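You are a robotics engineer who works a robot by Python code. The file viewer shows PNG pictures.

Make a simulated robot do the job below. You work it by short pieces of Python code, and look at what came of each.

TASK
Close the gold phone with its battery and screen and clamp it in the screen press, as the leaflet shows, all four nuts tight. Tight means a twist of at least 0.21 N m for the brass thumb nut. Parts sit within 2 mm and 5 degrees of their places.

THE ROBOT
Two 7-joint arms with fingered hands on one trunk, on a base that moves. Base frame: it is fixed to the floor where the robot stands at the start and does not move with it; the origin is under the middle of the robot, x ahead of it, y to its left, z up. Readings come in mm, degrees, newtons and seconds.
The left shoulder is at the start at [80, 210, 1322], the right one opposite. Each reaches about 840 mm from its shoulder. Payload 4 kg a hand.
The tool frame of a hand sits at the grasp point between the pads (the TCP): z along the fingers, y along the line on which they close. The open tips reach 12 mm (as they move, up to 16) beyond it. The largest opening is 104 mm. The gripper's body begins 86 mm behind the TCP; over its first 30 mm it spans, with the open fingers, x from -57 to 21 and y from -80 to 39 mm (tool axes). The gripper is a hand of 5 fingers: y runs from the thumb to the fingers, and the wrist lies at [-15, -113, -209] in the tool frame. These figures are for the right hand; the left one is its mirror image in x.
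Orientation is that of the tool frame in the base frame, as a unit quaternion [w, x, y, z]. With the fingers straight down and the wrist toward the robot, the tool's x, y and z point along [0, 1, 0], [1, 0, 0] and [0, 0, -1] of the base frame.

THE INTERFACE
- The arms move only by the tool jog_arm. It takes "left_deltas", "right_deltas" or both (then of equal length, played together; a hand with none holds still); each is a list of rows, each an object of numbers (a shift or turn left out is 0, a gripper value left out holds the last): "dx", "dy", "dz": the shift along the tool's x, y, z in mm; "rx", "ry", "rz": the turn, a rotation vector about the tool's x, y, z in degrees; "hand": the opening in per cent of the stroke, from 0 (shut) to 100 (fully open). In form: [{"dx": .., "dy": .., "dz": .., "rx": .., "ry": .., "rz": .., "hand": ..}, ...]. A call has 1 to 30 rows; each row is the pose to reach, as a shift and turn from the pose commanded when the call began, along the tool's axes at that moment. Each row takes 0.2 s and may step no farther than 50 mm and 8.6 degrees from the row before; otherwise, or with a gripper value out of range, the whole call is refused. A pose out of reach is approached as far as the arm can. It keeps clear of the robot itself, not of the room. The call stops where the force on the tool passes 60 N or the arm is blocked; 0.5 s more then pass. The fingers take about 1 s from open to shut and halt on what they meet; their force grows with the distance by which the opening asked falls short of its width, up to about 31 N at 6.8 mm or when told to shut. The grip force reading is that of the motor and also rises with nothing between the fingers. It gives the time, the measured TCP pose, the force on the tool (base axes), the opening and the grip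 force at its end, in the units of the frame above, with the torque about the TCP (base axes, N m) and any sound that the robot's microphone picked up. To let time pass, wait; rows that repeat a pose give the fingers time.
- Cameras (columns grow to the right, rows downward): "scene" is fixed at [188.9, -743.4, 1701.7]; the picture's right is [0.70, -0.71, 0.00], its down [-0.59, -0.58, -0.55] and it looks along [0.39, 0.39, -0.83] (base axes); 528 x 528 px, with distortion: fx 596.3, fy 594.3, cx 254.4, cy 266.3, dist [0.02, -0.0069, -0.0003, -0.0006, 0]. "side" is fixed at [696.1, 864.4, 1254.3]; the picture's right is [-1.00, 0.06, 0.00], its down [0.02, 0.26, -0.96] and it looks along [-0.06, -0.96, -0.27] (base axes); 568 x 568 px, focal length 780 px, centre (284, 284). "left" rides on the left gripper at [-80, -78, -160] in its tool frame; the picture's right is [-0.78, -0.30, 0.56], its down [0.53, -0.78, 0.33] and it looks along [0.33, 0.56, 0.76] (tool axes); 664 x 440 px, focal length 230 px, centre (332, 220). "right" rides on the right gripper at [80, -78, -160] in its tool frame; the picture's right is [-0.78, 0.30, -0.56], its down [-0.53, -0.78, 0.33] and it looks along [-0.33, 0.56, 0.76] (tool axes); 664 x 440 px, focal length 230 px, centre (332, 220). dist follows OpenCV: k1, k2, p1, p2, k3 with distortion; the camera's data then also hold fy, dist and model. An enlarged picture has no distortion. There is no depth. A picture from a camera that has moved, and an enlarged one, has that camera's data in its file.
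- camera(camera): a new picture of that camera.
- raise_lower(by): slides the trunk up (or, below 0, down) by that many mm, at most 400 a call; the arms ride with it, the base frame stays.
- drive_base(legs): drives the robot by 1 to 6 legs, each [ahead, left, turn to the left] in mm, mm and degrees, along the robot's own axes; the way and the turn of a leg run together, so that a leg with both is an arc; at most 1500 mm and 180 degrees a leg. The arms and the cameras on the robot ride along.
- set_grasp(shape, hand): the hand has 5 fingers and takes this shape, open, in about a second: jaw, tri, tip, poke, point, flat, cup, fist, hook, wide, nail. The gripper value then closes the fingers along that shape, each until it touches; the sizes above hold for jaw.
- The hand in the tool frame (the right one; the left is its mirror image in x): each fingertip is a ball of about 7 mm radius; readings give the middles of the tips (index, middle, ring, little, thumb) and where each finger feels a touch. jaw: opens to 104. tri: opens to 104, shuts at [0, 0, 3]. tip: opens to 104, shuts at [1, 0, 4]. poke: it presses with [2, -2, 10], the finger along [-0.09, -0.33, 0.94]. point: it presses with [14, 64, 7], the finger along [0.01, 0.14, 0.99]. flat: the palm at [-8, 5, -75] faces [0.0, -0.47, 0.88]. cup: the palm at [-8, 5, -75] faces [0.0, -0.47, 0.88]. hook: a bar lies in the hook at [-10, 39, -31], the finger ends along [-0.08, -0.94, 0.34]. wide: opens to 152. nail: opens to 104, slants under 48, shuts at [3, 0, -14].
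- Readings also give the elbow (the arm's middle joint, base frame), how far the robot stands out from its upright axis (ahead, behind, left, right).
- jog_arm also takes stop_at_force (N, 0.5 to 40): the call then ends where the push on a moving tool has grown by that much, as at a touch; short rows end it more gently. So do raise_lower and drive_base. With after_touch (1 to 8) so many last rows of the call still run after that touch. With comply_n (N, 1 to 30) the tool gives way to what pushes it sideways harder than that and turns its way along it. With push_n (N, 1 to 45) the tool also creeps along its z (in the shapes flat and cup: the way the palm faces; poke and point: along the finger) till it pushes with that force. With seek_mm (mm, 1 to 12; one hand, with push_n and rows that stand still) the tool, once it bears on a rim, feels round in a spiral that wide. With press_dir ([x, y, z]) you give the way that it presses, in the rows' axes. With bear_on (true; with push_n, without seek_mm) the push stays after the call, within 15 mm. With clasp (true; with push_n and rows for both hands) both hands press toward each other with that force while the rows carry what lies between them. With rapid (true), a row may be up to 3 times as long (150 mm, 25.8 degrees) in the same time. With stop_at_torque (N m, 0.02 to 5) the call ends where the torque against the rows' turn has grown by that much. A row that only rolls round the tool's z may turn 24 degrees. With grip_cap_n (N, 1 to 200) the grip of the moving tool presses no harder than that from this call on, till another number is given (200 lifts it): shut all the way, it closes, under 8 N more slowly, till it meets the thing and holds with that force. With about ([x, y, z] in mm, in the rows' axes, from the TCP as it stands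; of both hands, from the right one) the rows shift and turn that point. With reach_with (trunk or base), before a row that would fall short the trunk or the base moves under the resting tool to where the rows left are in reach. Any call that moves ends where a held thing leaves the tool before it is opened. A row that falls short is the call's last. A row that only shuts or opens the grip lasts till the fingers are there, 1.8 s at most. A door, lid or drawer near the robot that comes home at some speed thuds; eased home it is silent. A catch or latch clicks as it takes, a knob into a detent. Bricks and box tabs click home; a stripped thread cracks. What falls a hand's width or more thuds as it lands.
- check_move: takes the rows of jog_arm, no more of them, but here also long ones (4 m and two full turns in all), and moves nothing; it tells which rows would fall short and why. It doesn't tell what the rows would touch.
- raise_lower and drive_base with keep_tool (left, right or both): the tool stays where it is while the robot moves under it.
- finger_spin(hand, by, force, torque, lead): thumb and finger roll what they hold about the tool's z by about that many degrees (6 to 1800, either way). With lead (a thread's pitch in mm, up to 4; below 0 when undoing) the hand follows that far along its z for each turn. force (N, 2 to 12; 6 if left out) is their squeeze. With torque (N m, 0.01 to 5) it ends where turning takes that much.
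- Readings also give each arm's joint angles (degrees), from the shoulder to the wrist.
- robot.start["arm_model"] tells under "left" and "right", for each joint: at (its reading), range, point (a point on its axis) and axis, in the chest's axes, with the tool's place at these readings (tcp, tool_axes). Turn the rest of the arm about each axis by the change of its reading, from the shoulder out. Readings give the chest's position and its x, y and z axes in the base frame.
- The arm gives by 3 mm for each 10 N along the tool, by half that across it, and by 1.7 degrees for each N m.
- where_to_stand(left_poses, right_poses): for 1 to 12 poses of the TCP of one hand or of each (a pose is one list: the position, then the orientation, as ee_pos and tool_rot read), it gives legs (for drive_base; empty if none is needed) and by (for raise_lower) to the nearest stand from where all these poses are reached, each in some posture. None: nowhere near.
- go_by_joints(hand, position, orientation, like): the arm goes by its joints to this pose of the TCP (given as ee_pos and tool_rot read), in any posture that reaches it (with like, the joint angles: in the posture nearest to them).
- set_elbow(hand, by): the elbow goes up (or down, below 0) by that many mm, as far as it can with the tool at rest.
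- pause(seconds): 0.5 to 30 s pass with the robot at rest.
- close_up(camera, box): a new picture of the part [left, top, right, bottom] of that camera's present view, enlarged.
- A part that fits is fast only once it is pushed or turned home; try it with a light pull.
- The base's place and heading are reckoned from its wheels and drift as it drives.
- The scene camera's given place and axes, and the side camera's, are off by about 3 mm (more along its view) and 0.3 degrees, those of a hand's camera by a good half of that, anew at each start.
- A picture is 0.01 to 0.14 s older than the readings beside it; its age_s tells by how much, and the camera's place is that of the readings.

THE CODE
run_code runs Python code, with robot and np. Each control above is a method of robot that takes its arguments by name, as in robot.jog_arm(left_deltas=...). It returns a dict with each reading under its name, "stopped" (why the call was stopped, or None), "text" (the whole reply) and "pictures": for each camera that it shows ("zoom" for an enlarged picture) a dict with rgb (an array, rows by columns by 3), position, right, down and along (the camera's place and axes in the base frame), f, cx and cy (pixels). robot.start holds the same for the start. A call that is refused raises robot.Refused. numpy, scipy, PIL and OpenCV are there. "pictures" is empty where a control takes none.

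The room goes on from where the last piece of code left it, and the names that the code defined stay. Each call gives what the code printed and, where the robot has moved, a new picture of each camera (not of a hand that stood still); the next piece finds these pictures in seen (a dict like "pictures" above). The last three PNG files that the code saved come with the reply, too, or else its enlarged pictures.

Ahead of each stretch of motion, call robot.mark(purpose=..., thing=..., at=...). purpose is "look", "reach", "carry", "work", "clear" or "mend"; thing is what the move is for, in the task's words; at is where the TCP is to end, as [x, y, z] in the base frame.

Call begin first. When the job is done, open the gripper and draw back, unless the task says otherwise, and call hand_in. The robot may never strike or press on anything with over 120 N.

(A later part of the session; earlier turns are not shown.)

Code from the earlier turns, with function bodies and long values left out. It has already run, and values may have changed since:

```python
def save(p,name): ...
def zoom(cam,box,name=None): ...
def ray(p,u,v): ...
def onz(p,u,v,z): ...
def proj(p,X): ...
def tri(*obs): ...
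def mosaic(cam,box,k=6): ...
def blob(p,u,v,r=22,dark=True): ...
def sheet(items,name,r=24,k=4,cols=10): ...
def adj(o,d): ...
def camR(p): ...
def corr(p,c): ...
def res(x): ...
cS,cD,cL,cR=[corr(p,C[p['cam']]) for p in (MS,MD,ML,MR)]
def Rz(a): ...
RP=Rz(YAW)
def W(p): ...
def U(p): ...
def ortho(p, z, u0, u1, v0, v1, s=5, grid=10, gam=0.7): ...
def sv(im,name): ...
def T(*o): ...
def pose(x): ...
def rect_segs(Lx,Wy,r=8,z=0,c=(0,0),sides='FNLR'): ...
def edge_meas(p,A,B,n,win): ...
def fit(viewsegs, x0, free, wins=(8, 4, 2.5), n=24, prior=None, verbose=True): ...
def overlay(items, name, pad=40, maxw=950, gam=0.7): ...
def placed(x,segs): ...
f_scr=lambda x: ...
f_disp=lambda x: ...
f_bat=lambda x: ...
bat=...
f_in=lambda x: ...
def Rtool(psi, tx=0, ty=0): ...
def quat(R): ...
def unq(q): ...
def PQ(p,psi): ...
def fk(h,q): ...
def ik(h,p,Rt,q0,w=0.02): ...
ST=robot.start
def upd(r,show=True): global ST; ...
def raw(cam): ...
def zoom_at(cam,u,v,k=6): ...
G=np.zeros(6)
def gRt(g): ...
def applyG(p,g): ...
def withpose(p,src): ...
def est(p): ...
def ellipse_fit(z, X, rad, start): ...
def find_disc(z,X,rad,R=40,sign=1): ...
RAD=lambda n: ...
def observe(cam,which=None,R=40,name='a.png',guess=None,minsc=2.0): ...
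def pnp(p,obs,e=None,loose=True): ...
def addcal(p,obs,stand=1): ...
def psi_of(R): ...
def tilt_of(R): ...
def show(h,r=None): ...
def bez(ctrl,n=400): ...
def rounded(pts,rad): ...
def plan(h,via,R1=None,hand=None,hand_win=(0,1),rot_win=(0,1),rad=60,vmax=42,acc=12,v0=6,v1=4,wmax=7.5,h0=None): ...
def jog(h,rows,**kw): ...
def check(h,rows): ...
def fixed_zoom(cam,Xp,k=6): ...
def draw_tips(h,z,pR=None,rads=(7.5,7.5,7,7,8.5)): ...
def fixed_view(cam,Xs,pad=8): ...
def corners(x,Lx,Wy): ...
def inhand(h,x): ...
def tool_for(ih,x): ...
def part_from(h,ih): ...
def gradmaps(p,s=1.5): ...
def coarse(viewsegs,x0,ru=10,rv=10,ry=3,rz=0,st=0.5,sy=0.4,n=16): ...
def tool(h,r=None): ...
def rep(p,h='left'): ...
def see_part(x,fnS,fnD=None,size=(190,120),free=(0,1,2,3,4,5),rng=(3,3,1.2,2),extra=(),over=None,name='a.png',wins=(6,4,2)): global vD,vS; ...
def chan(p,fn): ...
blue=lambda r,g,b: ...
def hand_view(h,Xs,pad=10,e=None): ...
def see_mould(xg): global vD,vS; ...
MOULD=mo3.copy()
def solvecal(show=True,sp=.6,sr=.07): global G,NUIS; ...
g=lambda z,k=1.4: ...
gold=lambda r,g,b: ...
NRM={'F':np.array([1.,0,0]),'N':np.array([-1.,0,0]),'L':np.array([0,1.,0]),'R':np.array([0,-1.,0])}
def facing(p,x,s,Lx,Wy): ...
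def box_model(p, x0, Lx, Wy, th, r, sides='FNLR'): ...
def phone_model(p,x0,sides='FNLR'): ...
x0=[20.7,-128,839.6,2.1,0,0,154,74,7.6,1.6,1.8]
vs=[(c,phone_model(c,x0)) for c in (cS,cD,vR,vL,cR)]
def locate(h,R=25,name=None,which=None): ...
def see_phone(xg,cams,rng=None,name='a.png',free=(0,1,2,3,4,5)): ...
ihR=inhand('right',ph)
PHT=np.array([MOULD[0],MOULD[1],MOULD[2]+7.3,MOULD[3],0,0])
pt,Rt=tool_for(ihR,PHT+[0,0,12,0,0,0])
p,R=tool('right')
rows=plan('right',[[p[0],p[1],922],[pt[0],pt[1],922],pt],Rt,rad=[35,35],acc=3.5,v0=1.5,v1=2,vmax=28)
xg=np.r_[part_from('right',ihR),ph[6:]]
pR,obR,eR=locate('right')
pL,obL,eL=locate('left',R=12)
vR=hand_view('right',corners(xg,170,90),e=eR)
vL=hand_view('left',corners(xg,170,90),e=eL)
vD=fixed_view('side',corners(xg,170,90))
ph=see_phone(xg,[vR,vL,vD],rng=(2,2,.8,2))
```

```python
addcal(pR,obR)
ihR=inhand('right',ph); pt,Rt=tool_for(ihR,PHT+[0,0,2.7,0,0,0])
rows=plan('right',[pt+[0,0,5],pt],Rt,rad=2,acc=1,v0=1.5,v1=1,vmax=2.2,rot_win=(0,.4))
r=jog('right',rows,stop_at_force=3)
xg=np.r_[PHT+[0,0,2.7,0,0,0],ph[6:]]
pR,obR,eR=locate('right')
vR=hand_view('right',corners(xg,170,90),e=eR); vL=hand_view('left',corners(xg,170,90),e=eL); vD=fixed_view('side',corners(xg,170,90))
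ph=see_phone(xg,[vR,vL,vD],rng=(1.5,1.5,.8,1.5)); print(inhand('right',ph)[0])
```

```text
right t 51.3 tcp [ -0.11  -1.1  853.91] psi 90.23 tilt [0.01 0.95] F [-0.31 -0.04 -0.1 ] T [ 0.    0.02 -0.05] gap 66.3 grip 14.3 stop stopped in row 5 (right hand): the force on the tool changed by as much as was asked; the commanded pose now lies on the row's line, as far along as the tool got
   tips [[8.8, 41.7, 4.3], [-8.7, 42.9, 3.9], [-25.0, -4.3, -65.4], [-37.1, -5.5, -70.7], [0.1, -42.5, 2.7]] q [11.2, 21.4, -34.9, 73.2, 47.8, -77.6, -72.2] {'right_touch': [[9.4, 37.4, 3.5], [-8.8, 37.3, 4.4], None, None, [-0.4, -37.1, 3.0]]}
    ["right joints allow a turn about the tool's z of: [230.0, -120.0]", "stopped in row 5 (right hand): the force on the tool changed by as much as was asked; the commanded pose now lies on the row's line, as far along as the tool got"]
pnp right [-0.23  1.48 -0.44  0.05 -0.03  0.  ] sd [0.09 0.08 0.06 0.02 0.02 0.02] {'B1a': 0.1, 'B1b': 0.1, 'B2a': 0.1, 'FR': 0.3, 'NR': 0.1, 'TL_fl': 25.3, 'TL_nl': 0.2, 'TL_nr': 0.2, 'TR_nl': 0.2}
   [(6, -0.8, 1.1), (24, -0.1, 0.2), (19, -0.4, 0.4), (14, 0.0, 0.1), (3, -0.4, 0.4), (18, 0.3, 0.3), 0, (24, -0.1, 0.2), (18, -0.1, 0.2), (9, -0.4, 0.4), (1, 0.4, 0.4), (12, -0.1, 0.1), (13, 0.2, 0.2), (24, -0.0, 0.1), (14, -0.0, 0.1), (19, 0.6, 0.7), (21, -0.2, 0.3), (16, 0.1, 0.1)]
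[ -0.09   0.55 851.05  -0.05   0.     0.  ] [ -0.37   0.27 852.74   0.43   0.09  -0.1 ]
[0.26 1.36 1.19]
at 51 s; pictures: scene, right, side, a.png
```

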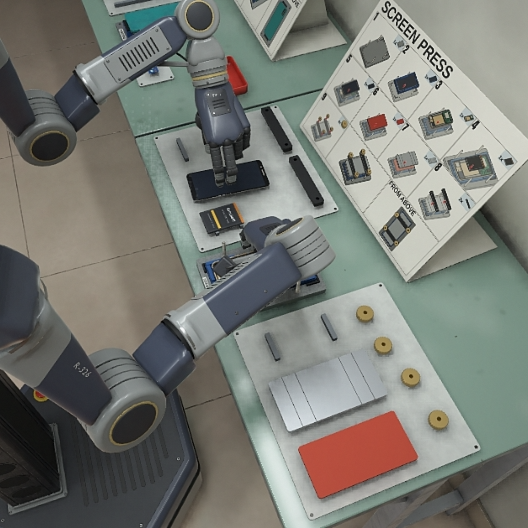

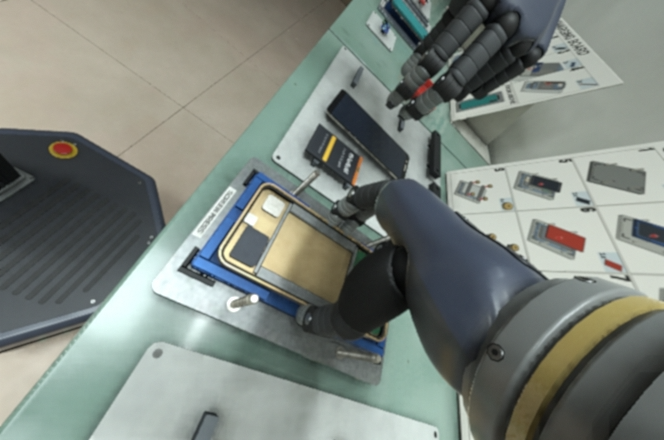

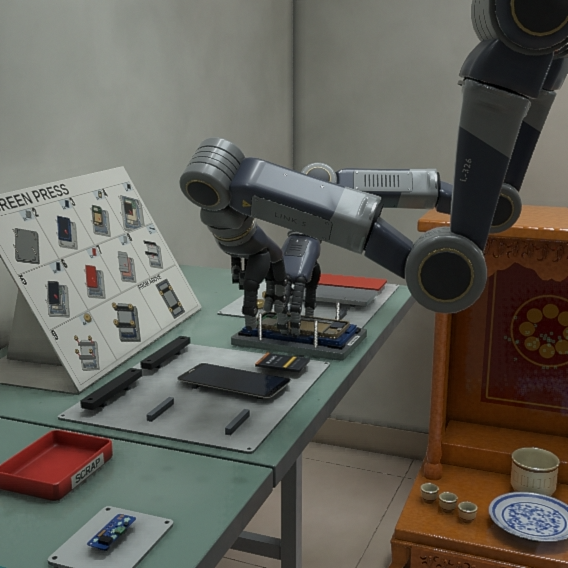

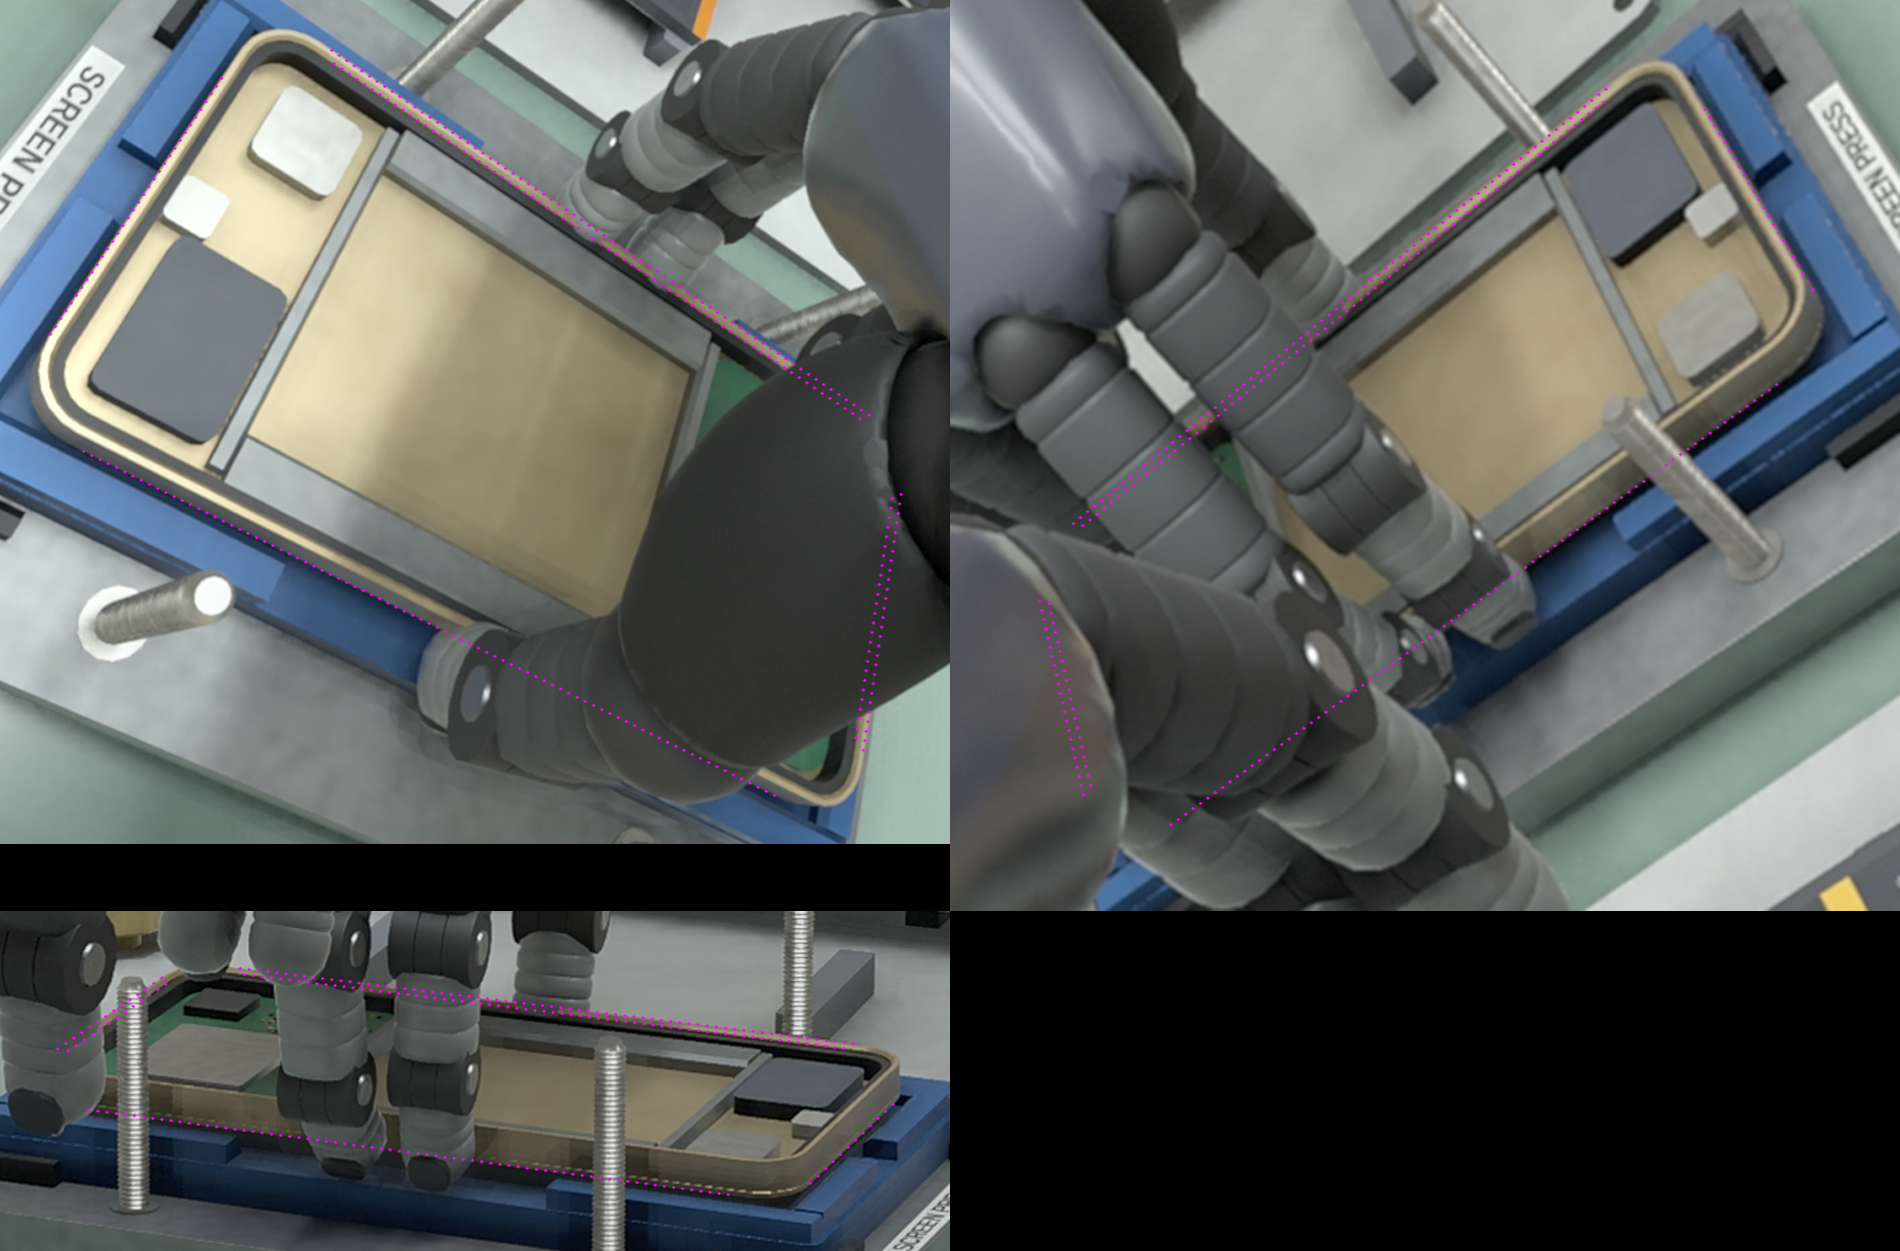

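```python
ihR=inhand('right',ph); pt,Rt=tool_for(ihR,PHT+[0,0,3.3,0,0,0])
rows=plan('right',[pt],Rt,acc=1,v0=.7,v1=.7,vmax=.7)
rows+= [dict(rows[-1]),dict(rows[-1]),{**rows[-1],'hand':86}]
r=jog('right',rows)
xg=np.r_[PHT,ph[6:]]
pR,obR,eR=locate('right')
vR=hand_view('right',corners(xg,170,90),e=eR); vL=hand_view('left',corners(xg,170,90),e=eL); vD=fixed_view('side',corners(xg,170,90))
ph=see_phone(xg,[vR,vL,vD],rng=(1.5,1.5,.8,2))
```

```text
right t 53.6 tcp [  0.84   0.14 852.21] psi 89.89 tilt [-0.16  0.67] F [ 0.    0.67 -0.4 ] T [-0.   -0.04  0.01] gap 87.5 grip 0.0 stop None
   tips [[8.7, 52.2, 3.9], [-7.5, 52.0, 3.8], [-25.2, -5.7, -58.3], [-36.4, -8.2, -64.1], [-0.1, -52.8, 3.2]] q [10.9, 21.5, -34.9, 72.8, 47.6, -77.3, -71.7] {}
    ["right joints allow a turn about the tool's z of: [230.0, -120.0]"]
pnp right [ 0.35  0.01  0.71  0.07  0.04 -0.01] sd [0.09 0.06 0.05 0.01 0.02 0.01] {'B1a': 0.1, 'B1b': 0.1, 'B2a': 0.3, 'FR': 0.3, 'NR': 0.3, 'TL_fl': 30.3, 'TL_nl': 0.1, 'TL_nr': 0.2, 'TR_fl': 0.5, 'TR_nl': 0.1}
   [(4, -1.0, 1.0), (24, -0.2, 0.2), (11, -0.7, 0.7), (16, 0.1, 0.1), (3, 0.4, 0.4), (18, 0.6, 0.6), (2, 1.5, 1.5), (22, 0.7, 0.7), (10, 0.6, 0.7), (6, -0.7, 0.7), (2, 1.1, 1.1), (16, -0.7, 0.9), (15, -0.0, 0.4), (21, 0.2, 0.2), (14, -0.2, 0.5), (17, 0.8, 0.8), (14, 0.2, 0.3), (14, 0.7, 0.9)]
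[ -0.09   0.55 848.35  -0.05   0.     0.  ] [  0.12   2.02 849.14   0.17   0.56   0.53]
at 54 s; pictures: scene, right, side, a.png
```

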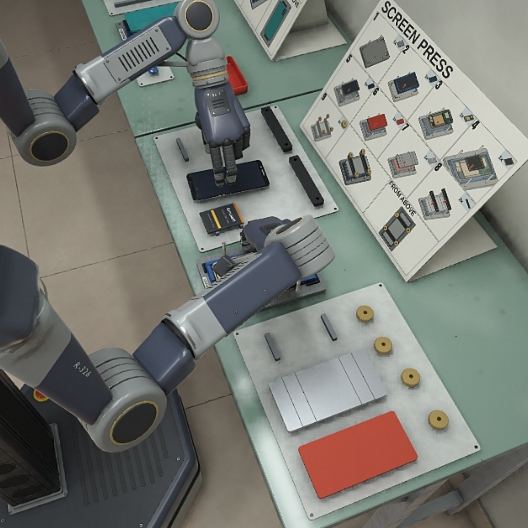

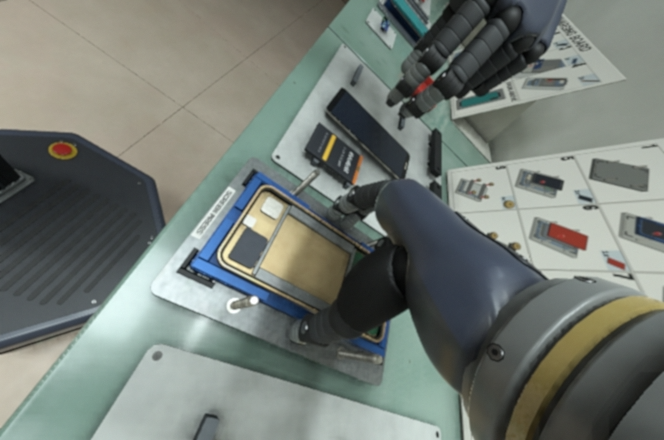

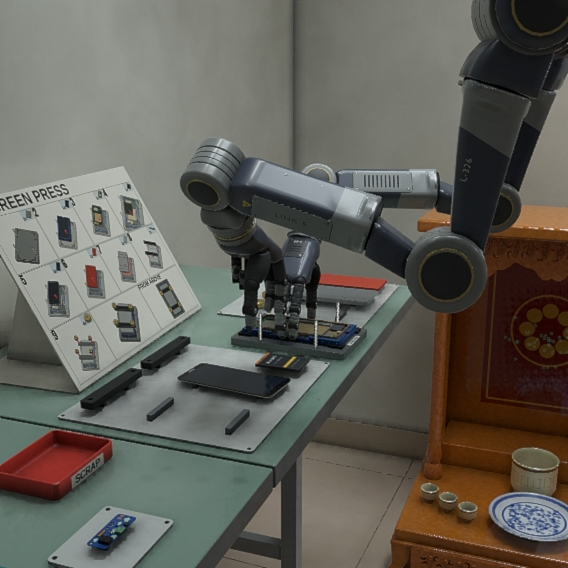

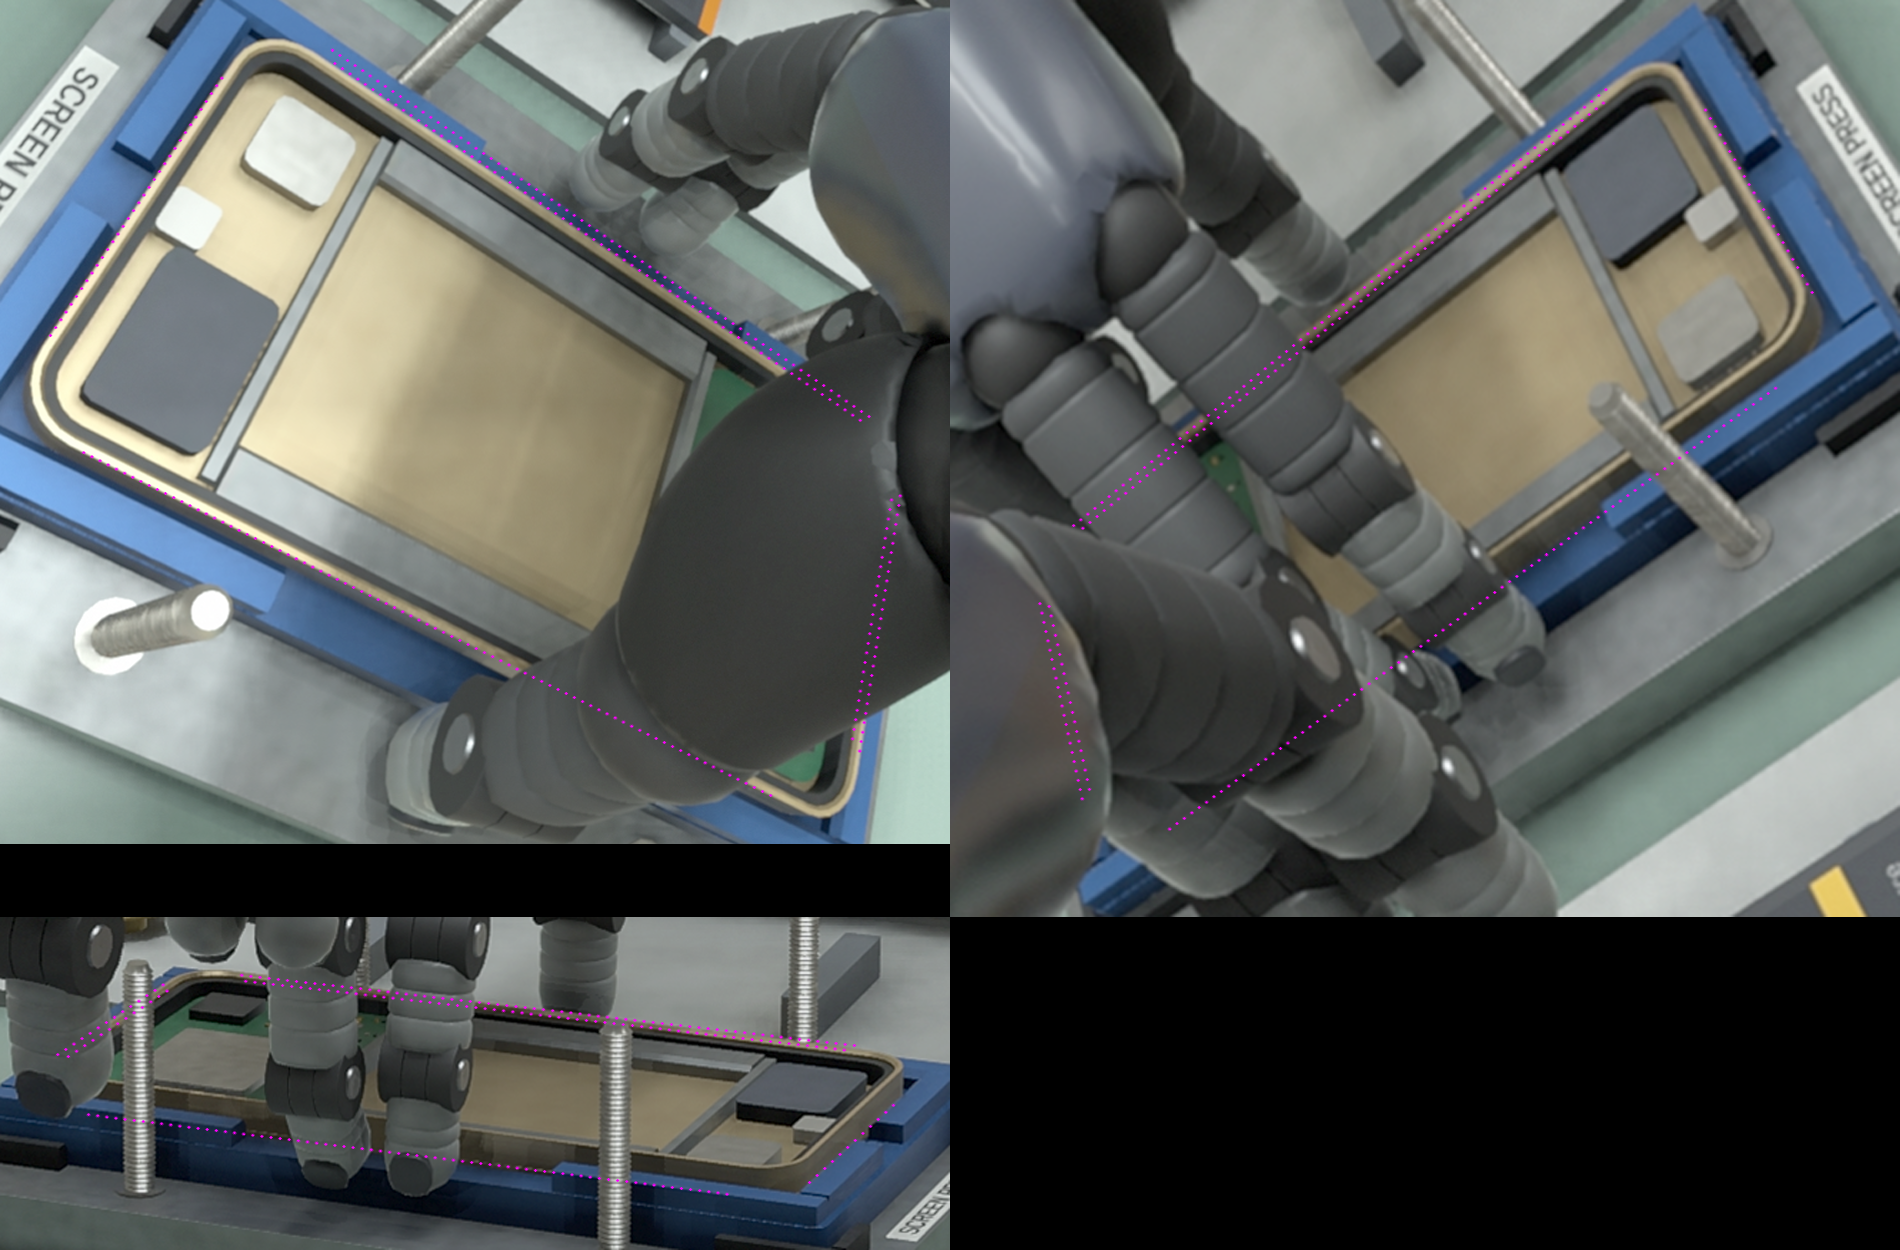

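```python
def phone_top(p,x0,sides='FNLR'):
    f={s:facing(p,x0,s,154,74) for s in sides}
    def fn(x):
        o=[rect_segs(x[6],x[7],12,z=0,sides=s)[0] for s in sides if not f[s]]
        o+=[rect_segs(x[6]-2*x[9],x[7]-2*x[9],12,z=-x[10],sides=s)[0] for s in sides if not f[s]]
        return o
    return fn
vs=[(c,phone_top(c,xg)) for c in (vR,vL,vD)]
y=fit(vs,xg,[0,1,2,3,4,5],wins=(5,3,2)); print(y[:6])
overlay([(c,placed(y,f(y))) for c,f in vs],'a.png')
```

```text
[(4, -0.8, 0.8), (20, -0.4, 0.4), (5, 0.3, 0.3), (20, 0.4, 0.4), (4, 1.3, 1.3), (13, -0.5, 0.5), (3, 1.3, 1.3), (15, 0.1, 0.1), (12, -0.1, 0.2), (19, 0.1, 0.3), (12, 0.1, 0.1), (14, 0.1, 0.1)]
[  0.15   0.62 848.28   0.05  -0.05   0.  ]
at 54 s; pictures: a.png
```

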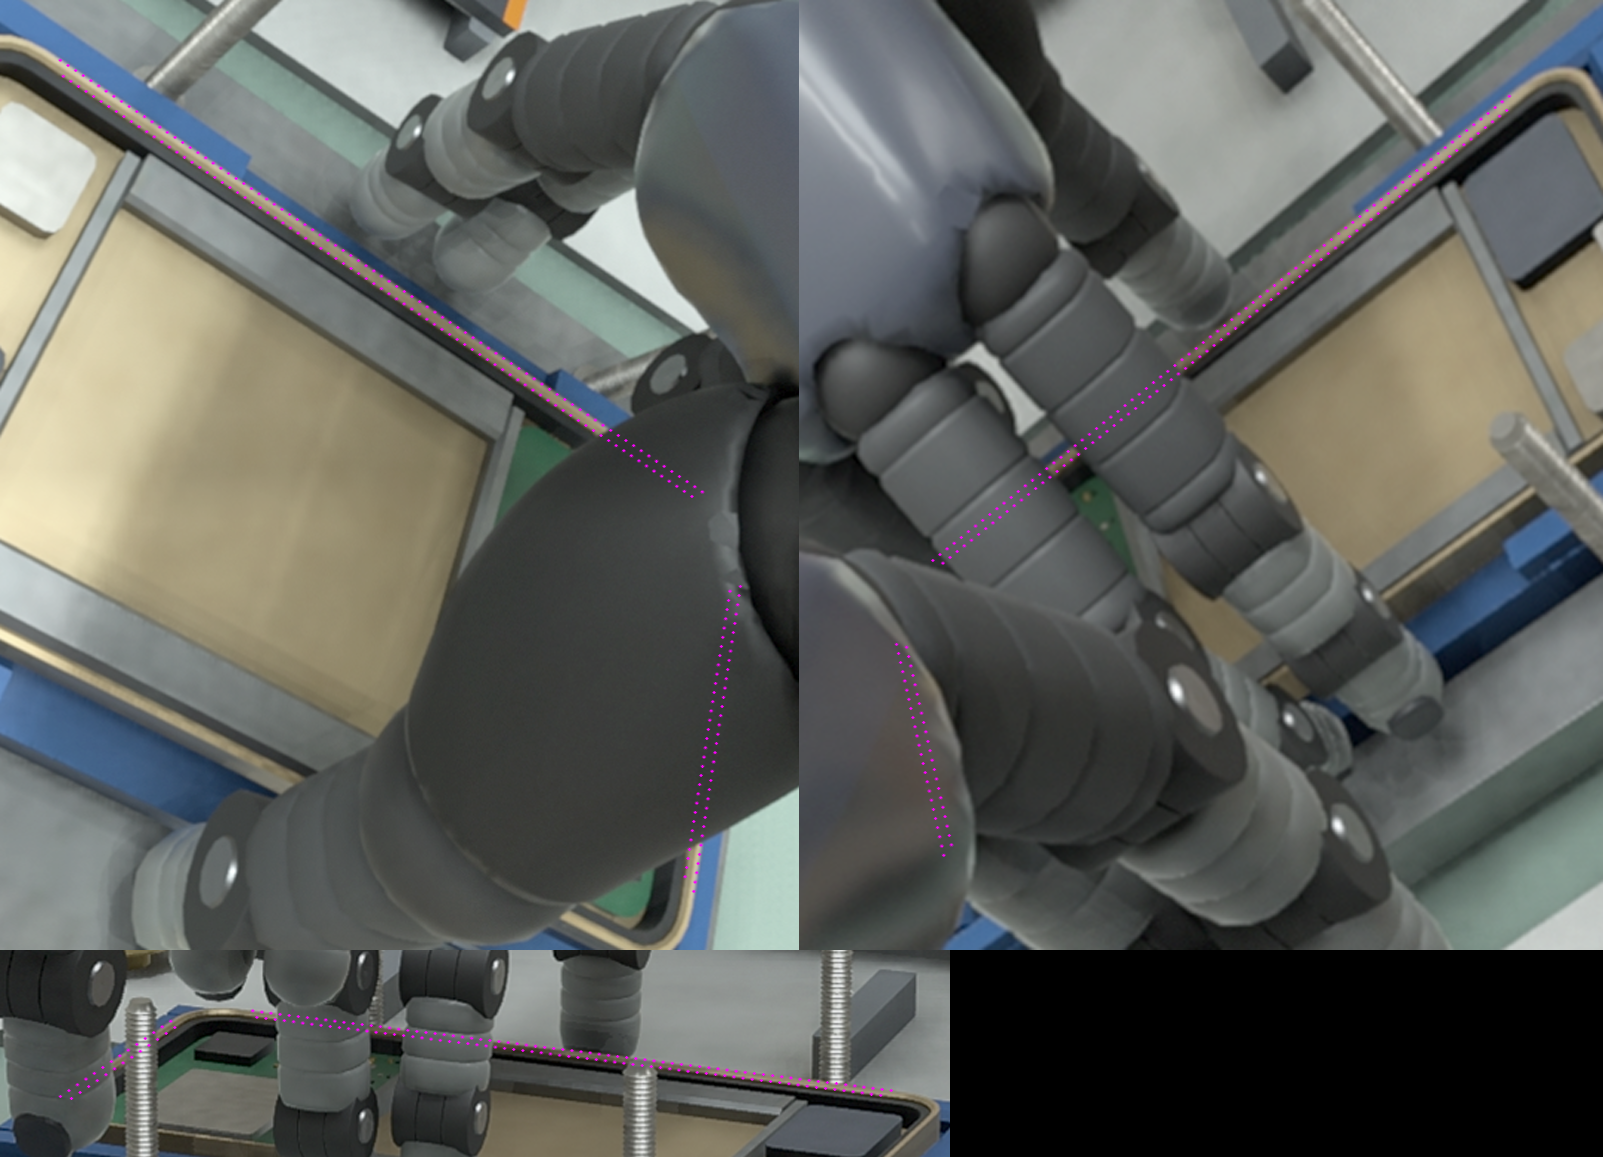

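```python
PHONE=y.copy()
p,R=tool('right')
robot.mark(purpose='clear',thing='gold phone',at=rep([30.5,-336,875],'right'))
rows=plan('right',[[p[0],p[1],925],[30.5,-336,925],[30.5,-336,875]],Rtool(92.1),rad=[35,50],acc=8,v0=3,rot_win=(.2,1))
r=jog('right',rows)
robot.mark(purpose='reach',thing='battery',at=rep([-17.3,138,838]))
rows=plan('left',[[-17.3,140,895],[-17.3,138,860]],Rtool(-90+2.04),rad=25,acc=6,v0=4,v1=2,hand=66,hand_win=(0,.3))
rows[0]['hand']=66
r=jog('left',rows)
pL,obL,eL=locate('left'); pR,obR,eR=locate('right')
vS=fixed_view('scene',corners(PHONE,170,90)); vD=fixed_view('side',corners(PHONE,170,90)); vL=hand_view('left',corners(PHONE,170,90),e=eL)
vs=[(c,phone_top(c,PHONE)) for c in (vS,vL,vD)]
y=fit(vs,PHONE,[0,1,2,3,4,5],wins=(4,3,2)); print(y[:6])
sv(ortho(vS,846,-92,92,-55,55,s=9,grid=5),'a.png')
p,R=tool('left'); sv(np.hstack([draw_tips('left',fixed_zoom('side',p-[0,0,10]),rads=(7,7,7,7,8))[:1056],draw_tips('left',fixed_zoom('scene',p),rads=(7,7,7,7,8))]),'b.png')
```

```text
right t 57.1 tcp [  29.26 -336.82  874.81] psi 92.00 tilt [-0.28  0.17] F [ 0.05  0.13 -0.2 ] T [ 0.   -0.01  0.02] gap 87.4 grip 0.0 stop None
   tips [[8.7, 52.2, 3.9], [-7.5, 52.0, 3.8], [-25.2, -7.2, -55.9], [-36.2, -9.0, -61.6], [-0.1, -52.8, 3.2]] q [43.0, 40.0, -25.5, 49.7, 49.8, -102.9, -113.1] {}
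    ["right joints allow a turn about the tool's z of: [290.0, -70.0]"]
left t 58.8 tcp [-17.84 137.97 859.41] psi -87.88 tilt [-0.28  0.17] F [-0.18 -0.98  0.2 ] T [-0.04 -0.03 -0.04] gap 66.4 grip 0.1 stop None
   tips [[-8.3, 40.9, 3.7], [7.9, 40.6, 4.1], [25.1, -6.8, -55.2], [36.7, -8.2, -61.1], [-1.5, -41.9, 2.8]] q [17.7, 13.4, -14.8, 81.2, 40.4, -93.8, -87.9] {}
    ["left joints allow a turn about the tool's z of: [130.0, -180.0]"]
pnp left [ 0.48 -0.34  0.83 -0.02 -0.04  0.01] sd [0.16 0.13 0.09 0.02 0.03 0.02] {'B2a': 0.1, 'FR': 15.1, 'N1': 0.3, 'N2': 0.0, 'N3': 0.1, 'N4': 0.1, 'NR': 17.4, 'TL_nr': 0.1, 'TR_fr': 0.2, 'TR_nl': 0.4, 'TR_nr': 0.2}
pnp right [-0.01  1.25  0.1   0.04  0.   -0.  ] sd [0.18 0.09 0.09 0.01 0.03 0.02] {'B1a': 0.2, 'B1b': 0.1, 'B2a': 0.1, 'B2b': 0.1, 'FL': 31.4, 'FR': 25.3, 'N4': 0.2, 'NL': 25.0, 'NR': 13.1, 'TL_fl': 13.6, 'TL_fr': 0.1, 'TL_nl': 0.1, 'TL_nr': 13.4, 'TR_fr': 0.1, 'TR_nl': 0.4, 'TR_nr': 0.2}
   [(24, -0.0, 0.0), (24, 0.0, 0.0), (24, 0.0, 0.0), (24, -0.0, 0.1), 0, (23, -0.3, 0.3), 0, (22, 0.1, 0.1), (16, 0.0, 0.8), (18, 0.1, 0.1), (13, 0.2, 0.6), (18, 0.1, 0.2)]
[  0.21   0.64 848.32  -0.02  -0.08  -0.02]
at 59 s; pictures: scene, right, left, side, a.png
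```

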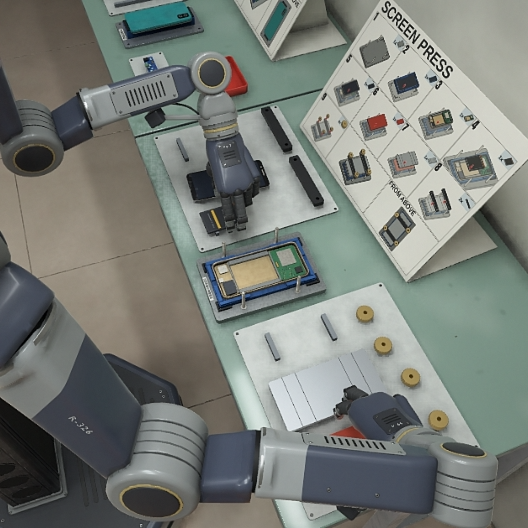

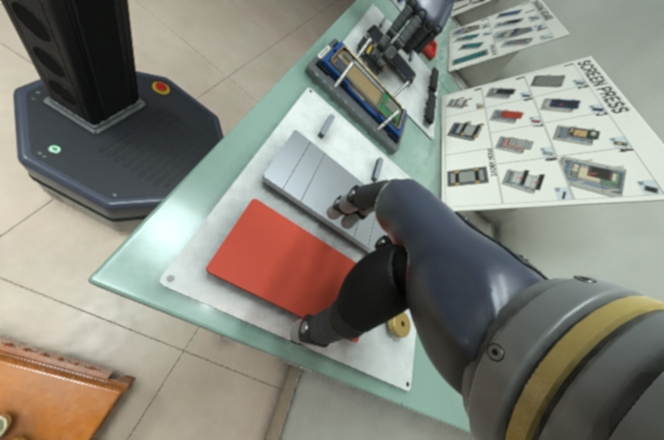

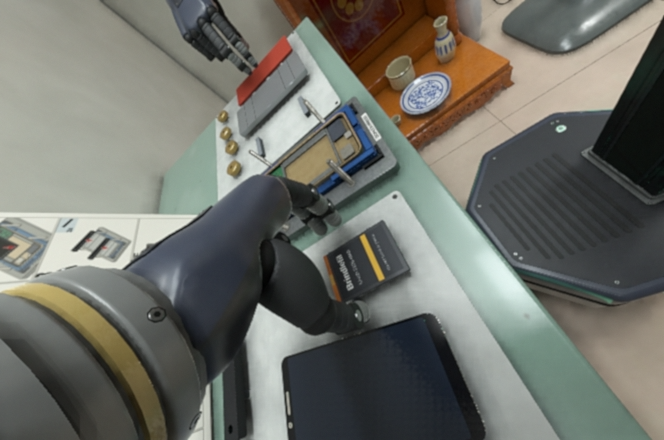

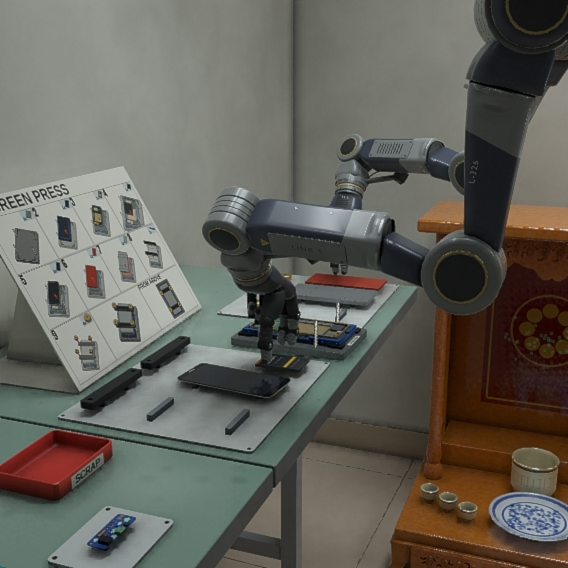

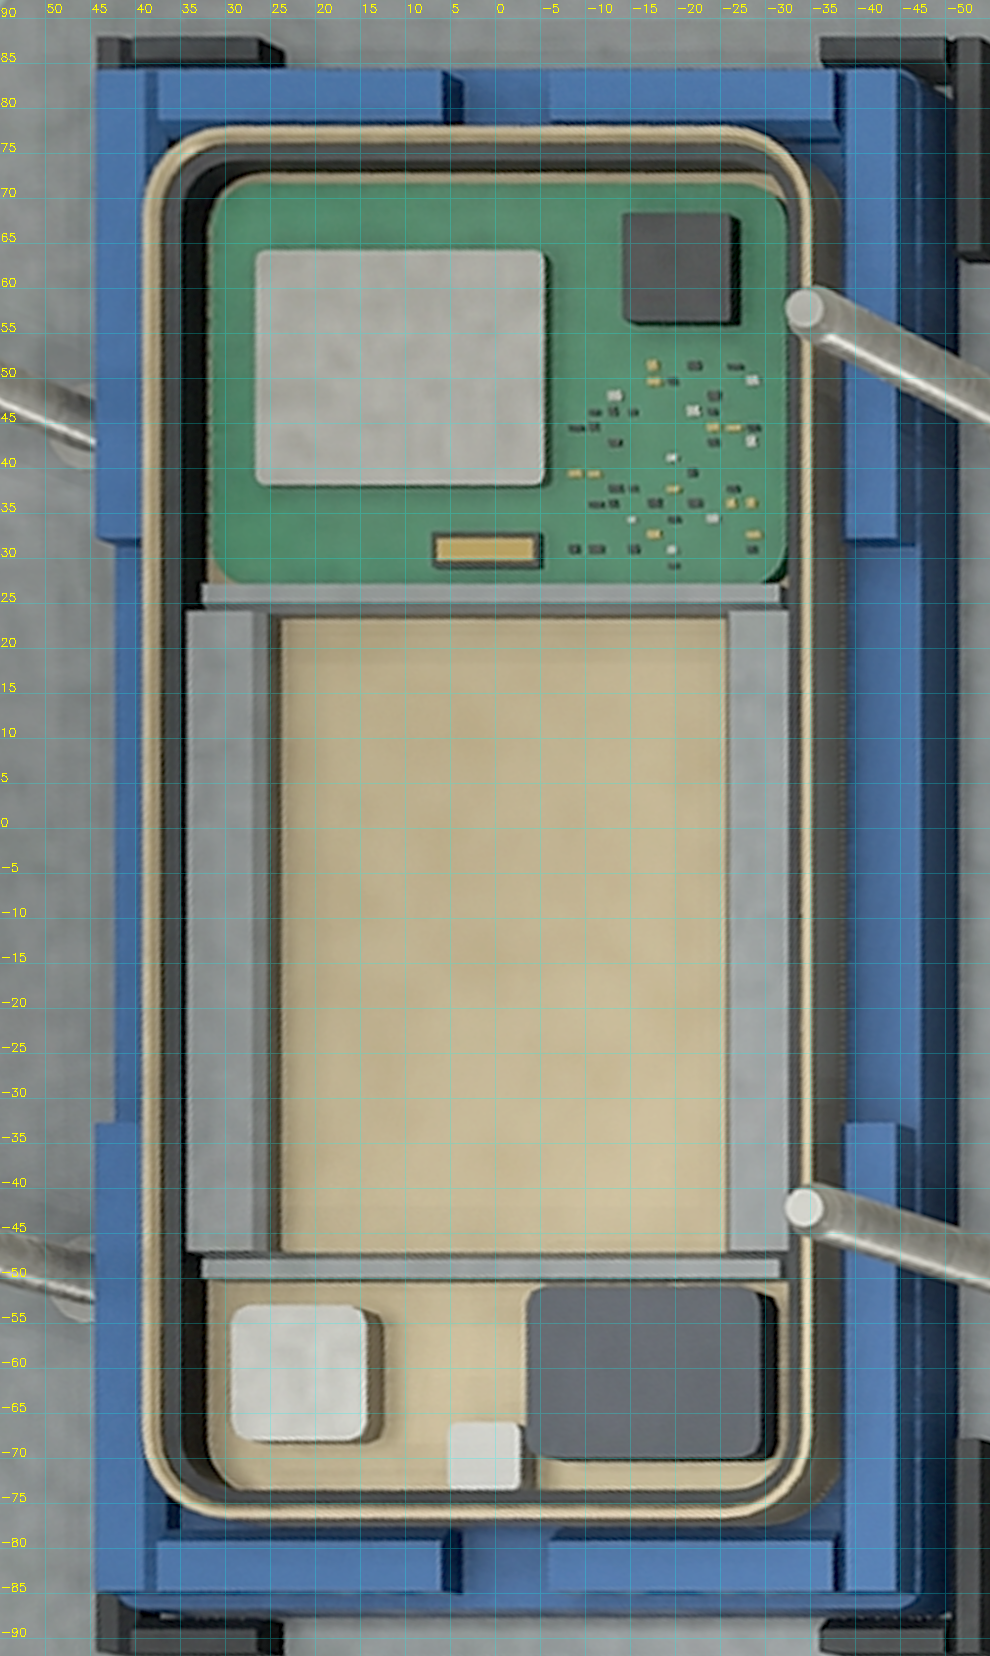

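```python
PHONE=y.copy(); addcal(pL,obL); addcal(pR,obR)
def bat_model(p,x0):
    f={s:facing(p,x0,s,70,50) for s in 'FNLR'}
    def fn(x):
        o=[rect_segs(x[6],x[7],3,z=0,sides=s)[0] for s in 'FNLR' if not f[s]]
        o+=[rect_segs(x[6],x[7],3,z=-x[12],sides=s)[0] for s in 'FNLR' if f[s]]
        o+=rect_segs(x[8],x[9],1,c=(x[10],0),sides='FNLR')
        o+=[(np.array([x[11],-22,0]),np.array([x[11],22,0]))]
        return o
    return fn
vL=hand_view('left',corners(bat,75,55),e=eL)
x0=np.r_[bat[:8],4.8,44,-11.1,31,4.3]
vs=[(c,bat_model(c,x0)) for c in (cS,cL,cR,cD,vL)]
bat=fit(vs,x0,[0,1,2,3,6,7,8,9,10,11,12],wins=(4,3,2),n=12); print(bat)
robot.mark(purpose='reach',thing='battery',at=rep([-18.5,138,837.5]))
rows=plan('left',[[-18.5,137.9,848],[-18.5,137.9,837.2]],Rtool(-90+2.04,tx=-.9),acc=3,v0=3,v1=2,rad=6,rot_win=(0,.6))
rows.append({**rows[-1]})
r=jog('left',rows)
p,R=tool('left'); sv(np.hstack([draw_tips('left',fixed_zoom('side',p),rads=(7,7,7,7,8))[:1056],draw_tips('left',fixed_zoom('scene',p),rads=(7,7,7,7,8))]),'b.png')
print([ (p+R@np.array(t)).round(1) for t in np.array(ST['left_fingertips'])[[0,1,4]]])
```

```text
[(12, -0.2, 0.2), (12, -0.3, 0.3), (12, 0.2, 0.3), (11, 0.2, 0.2), (12, 0.4, 0.4), (12, 0.1, 0.1), (12, -0.2, 0.2), (12, 0.7, 0.7), (12, -0.2, 0.2), (12, -0.0, 0.1), (12, -0.1, 0.1), (12, -0.1, 0.1), (9, -0.9, 0.9), (12, -0.1, 0.1), (12, -0.0, 0.0), (12, 0.1, 0.1), (12, 0.0, 0.0), (12, -0.0, 0.0), (12, 0.2, 0.2), (12, 0.6, 0.6), (5, -1.8, 1.8), (12, -0.7, 0.7), (12, -0.6, 0.6), (12, -0.1, 0.1), (12, -0.3, 0.3), (12, -0.2, 0.2), (12, 0.2, 0.2), (12, 0.1, 0.2), (12, 1.0, 1.0), (6, -0.8, 0.8), (6, 0.6, 0.6), (12, 0.1, 0.1), (12, -0.1, 0.1), (12, -0.1, 0.1), (12, -0.1, 0.1), (12, 0.1, 0.1), (11, 0.0, 0.1), (11, 0.2, 0.2), (11, 0.4, 0.4), (11, -0.3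, 0.3), (12, -0.1, 0.1), (12, -0.0, 0.0), (12, 0.5, 0.5), (12, -0.2, 0.2), (12, -0.0, 0.1)]
[-27.17 137.51 836.44   2.1    0.     0.    69.39  50.07   5.    44.29 -11.3   30.69   4.51]
left t 60.2 tcp [-18.33 137.61 836.61] psi -87.77 tilt [ 0.45 -0.83] F [ 0.62 -0.36 -0.1 ] T [ 0.   -0.01  0.01] gap 66.4 grip 0.0 stop None
   tips [[-8.3, 40.9, 3.7], [7.9, 40.6, 4.1], [25.1, -6.8, -55.2], [36.7, -8.2, -61.1], [-1.5, -41.9, 2.8]] q [18.1, 12.4, -14.4, 77.7, 41.1, -90.3, -91.7] {}
    ["left joints allow a turn about the tool's z of: [120.0, -190.0]"]
[array([-25. ,  96.4, 833.5]), array([ -8.8,  97.3, 833.2]), array([-21.4, 179.4, 833.2])]
at 60 s; pictures: scene, left, side
```

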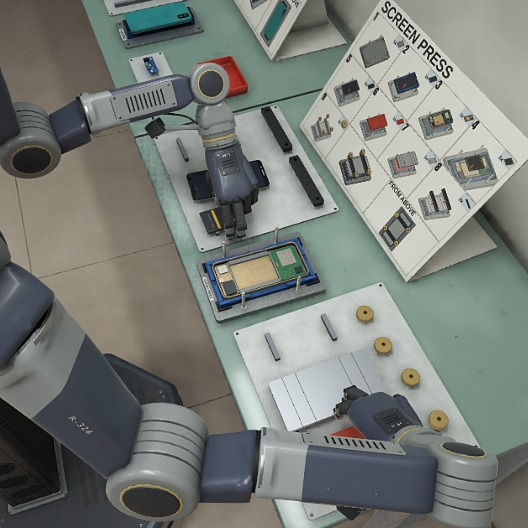

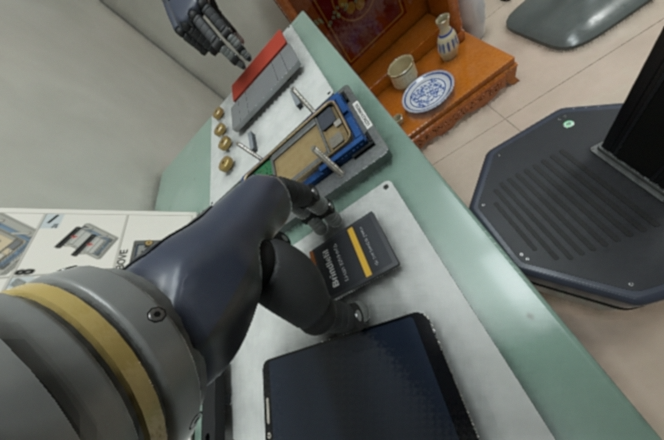

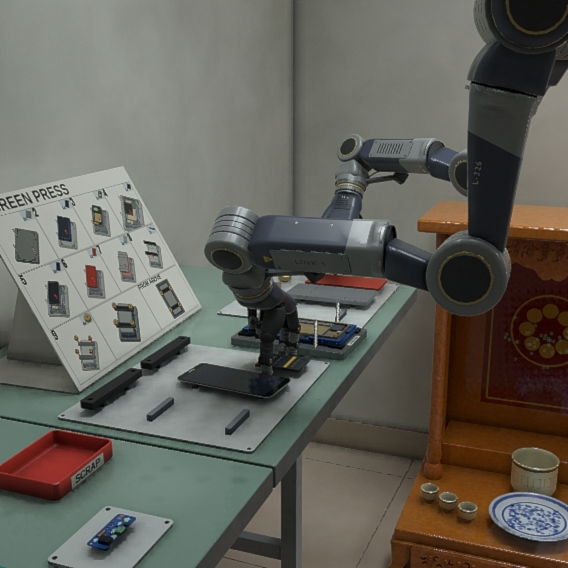

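```python
def tool_cam(h,p,e):
    # tool pose from the camera's fix on the landmarks, free of the readings' noise
    g=est(p); Rg,Re=camR(g),camR(e); dR=Re@Rg.T
    R_,t_=gRt(G); pw=R_@np.array(ST[h+'_ee_pos'])+t_; Rw=R_@unq(ST[h+'_tool_rot'])
    return U(np.array(e['position'])+dR@(pw-np.array(g['position']))),RP.T@dR@Rw
robot.mark(purpose='reach',thing='battery',at=rep([-18.5,138,837]))
r=jog('left',[{'hand':0}],grip_cap_n=7)
pL,obL,eL=locate('left'); tc=tool_cam('left',pL,eL); print(tc[0],psi_of(tc[1]),tilt_of(tc[1]))
def see(model,xg,cams,rng=None,name='a.png',free=(0,1,2,3,4,5),wins=(7,4,2.5,2),n=14):
    vs=[(c,model(c,xg)) for c in cams]
    x0=coarse(vs,xg,*rng) if rng else xg
    y=fit(vs,x0,list(free),wins=wins,n=n); print(np.array(xg[:6]),y[:6])
    overlay([(c,placed(y,f(y))) for c,f in vs],name,pad=70); return y
vL=hand_view('left',corners(bat,80,60),e=eL); vS=fixed_view('scene',corners(bat,80,60)); vD=fixed_view('side',corners(bat,80,60))
b2=see(bat_model,bat,[vL,vS,vD],rng=(2,2,2,0)); ihL=inhand('left',b2); print(ihL[0])
```

```text
left t 61.5 tcp [-18.38 137.48 836.71] psi -87.77 tilt [ 0.45 -0.83] F [-0.4   1.25  0.8 ] T [ 0.03 -0.03  0.  ] gap 46.7 grip 7.1 stop None
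   tips [[-8.8, 29.1, 3.8], [8.7, 29.1, 3.8], [24.9, -7.0, -56.3], [36.1, -7.4, -62.4], [0.7, -31.9, 3.8]] q [18.0, 12.4, -14.5, 77.7, 41.0, -90.3, -91.7] {'left_touch': [[-8.6, 24.7, 3.5], [9.9, 24.6, 3.5], None, None, [-1.1, -26.6, 4.6]]}
    ["left joints allow a turn about the tool's z of: [120.0, -190.0]"]
pnp left [-0.06 -0.72  0.87  0.13 -0.09  0.03] sd [0.2  0.13 0.26 0.02 0.03 0.02] {'FR': 13.3, 'N1': 0.2, 'N2': 0.1, 'N3': 0.1, 'N4': 0.1, 'NR': 13.8, 'TL_nr': 0.2, 'TR_fl': 0.1, 'TR_fr': 25.9, 'TR_nl': 0.3, 'TR_nr': 0.2}
[-18.83 134.94 836.59] -87.8432902672087 [ 0.5  -0.97]
   [(2, -0.1, 0.1), (14, 0.3, 0.3), (11, 1.5, 1.5), (9, -0.3, 0.3), (14, 0.0, 0.1), (14, -0.1, 0.1), (14, 0.5, 0.5), (14, -0.3, 0.3), (6, -0.1, 0.2), (1, 1.6, 1.6), (11, -0.1, 0.1), (14, 0.3, 0.4), (8, -0.0, 0.1), (14, 0.2, 0.2), (14, 0.2, 0.2), (14, -0.1, 0.1), (14, 0.5, 0.5), (2, 0.8, 0.8), (7, -0.2, 0.2), (11, 0.7, 0.7), (7, -0.9, 0.9), (9, 0.8, 0.8), (14, 0.2, 0.2), (14, -0.1, 0.1), (14, -0.3, 0.3), (14, -0.2, 0.2), (4, -0.2, 0.2)]
[-27.17 137.51 836.44   2.1    0.     0.  ] [-27.45 136.84 836.43   1.53  -0.26   0.15]
[-9.09  0.29  0.22]
at 62 s; pictures: scene, left, side, a.png
```

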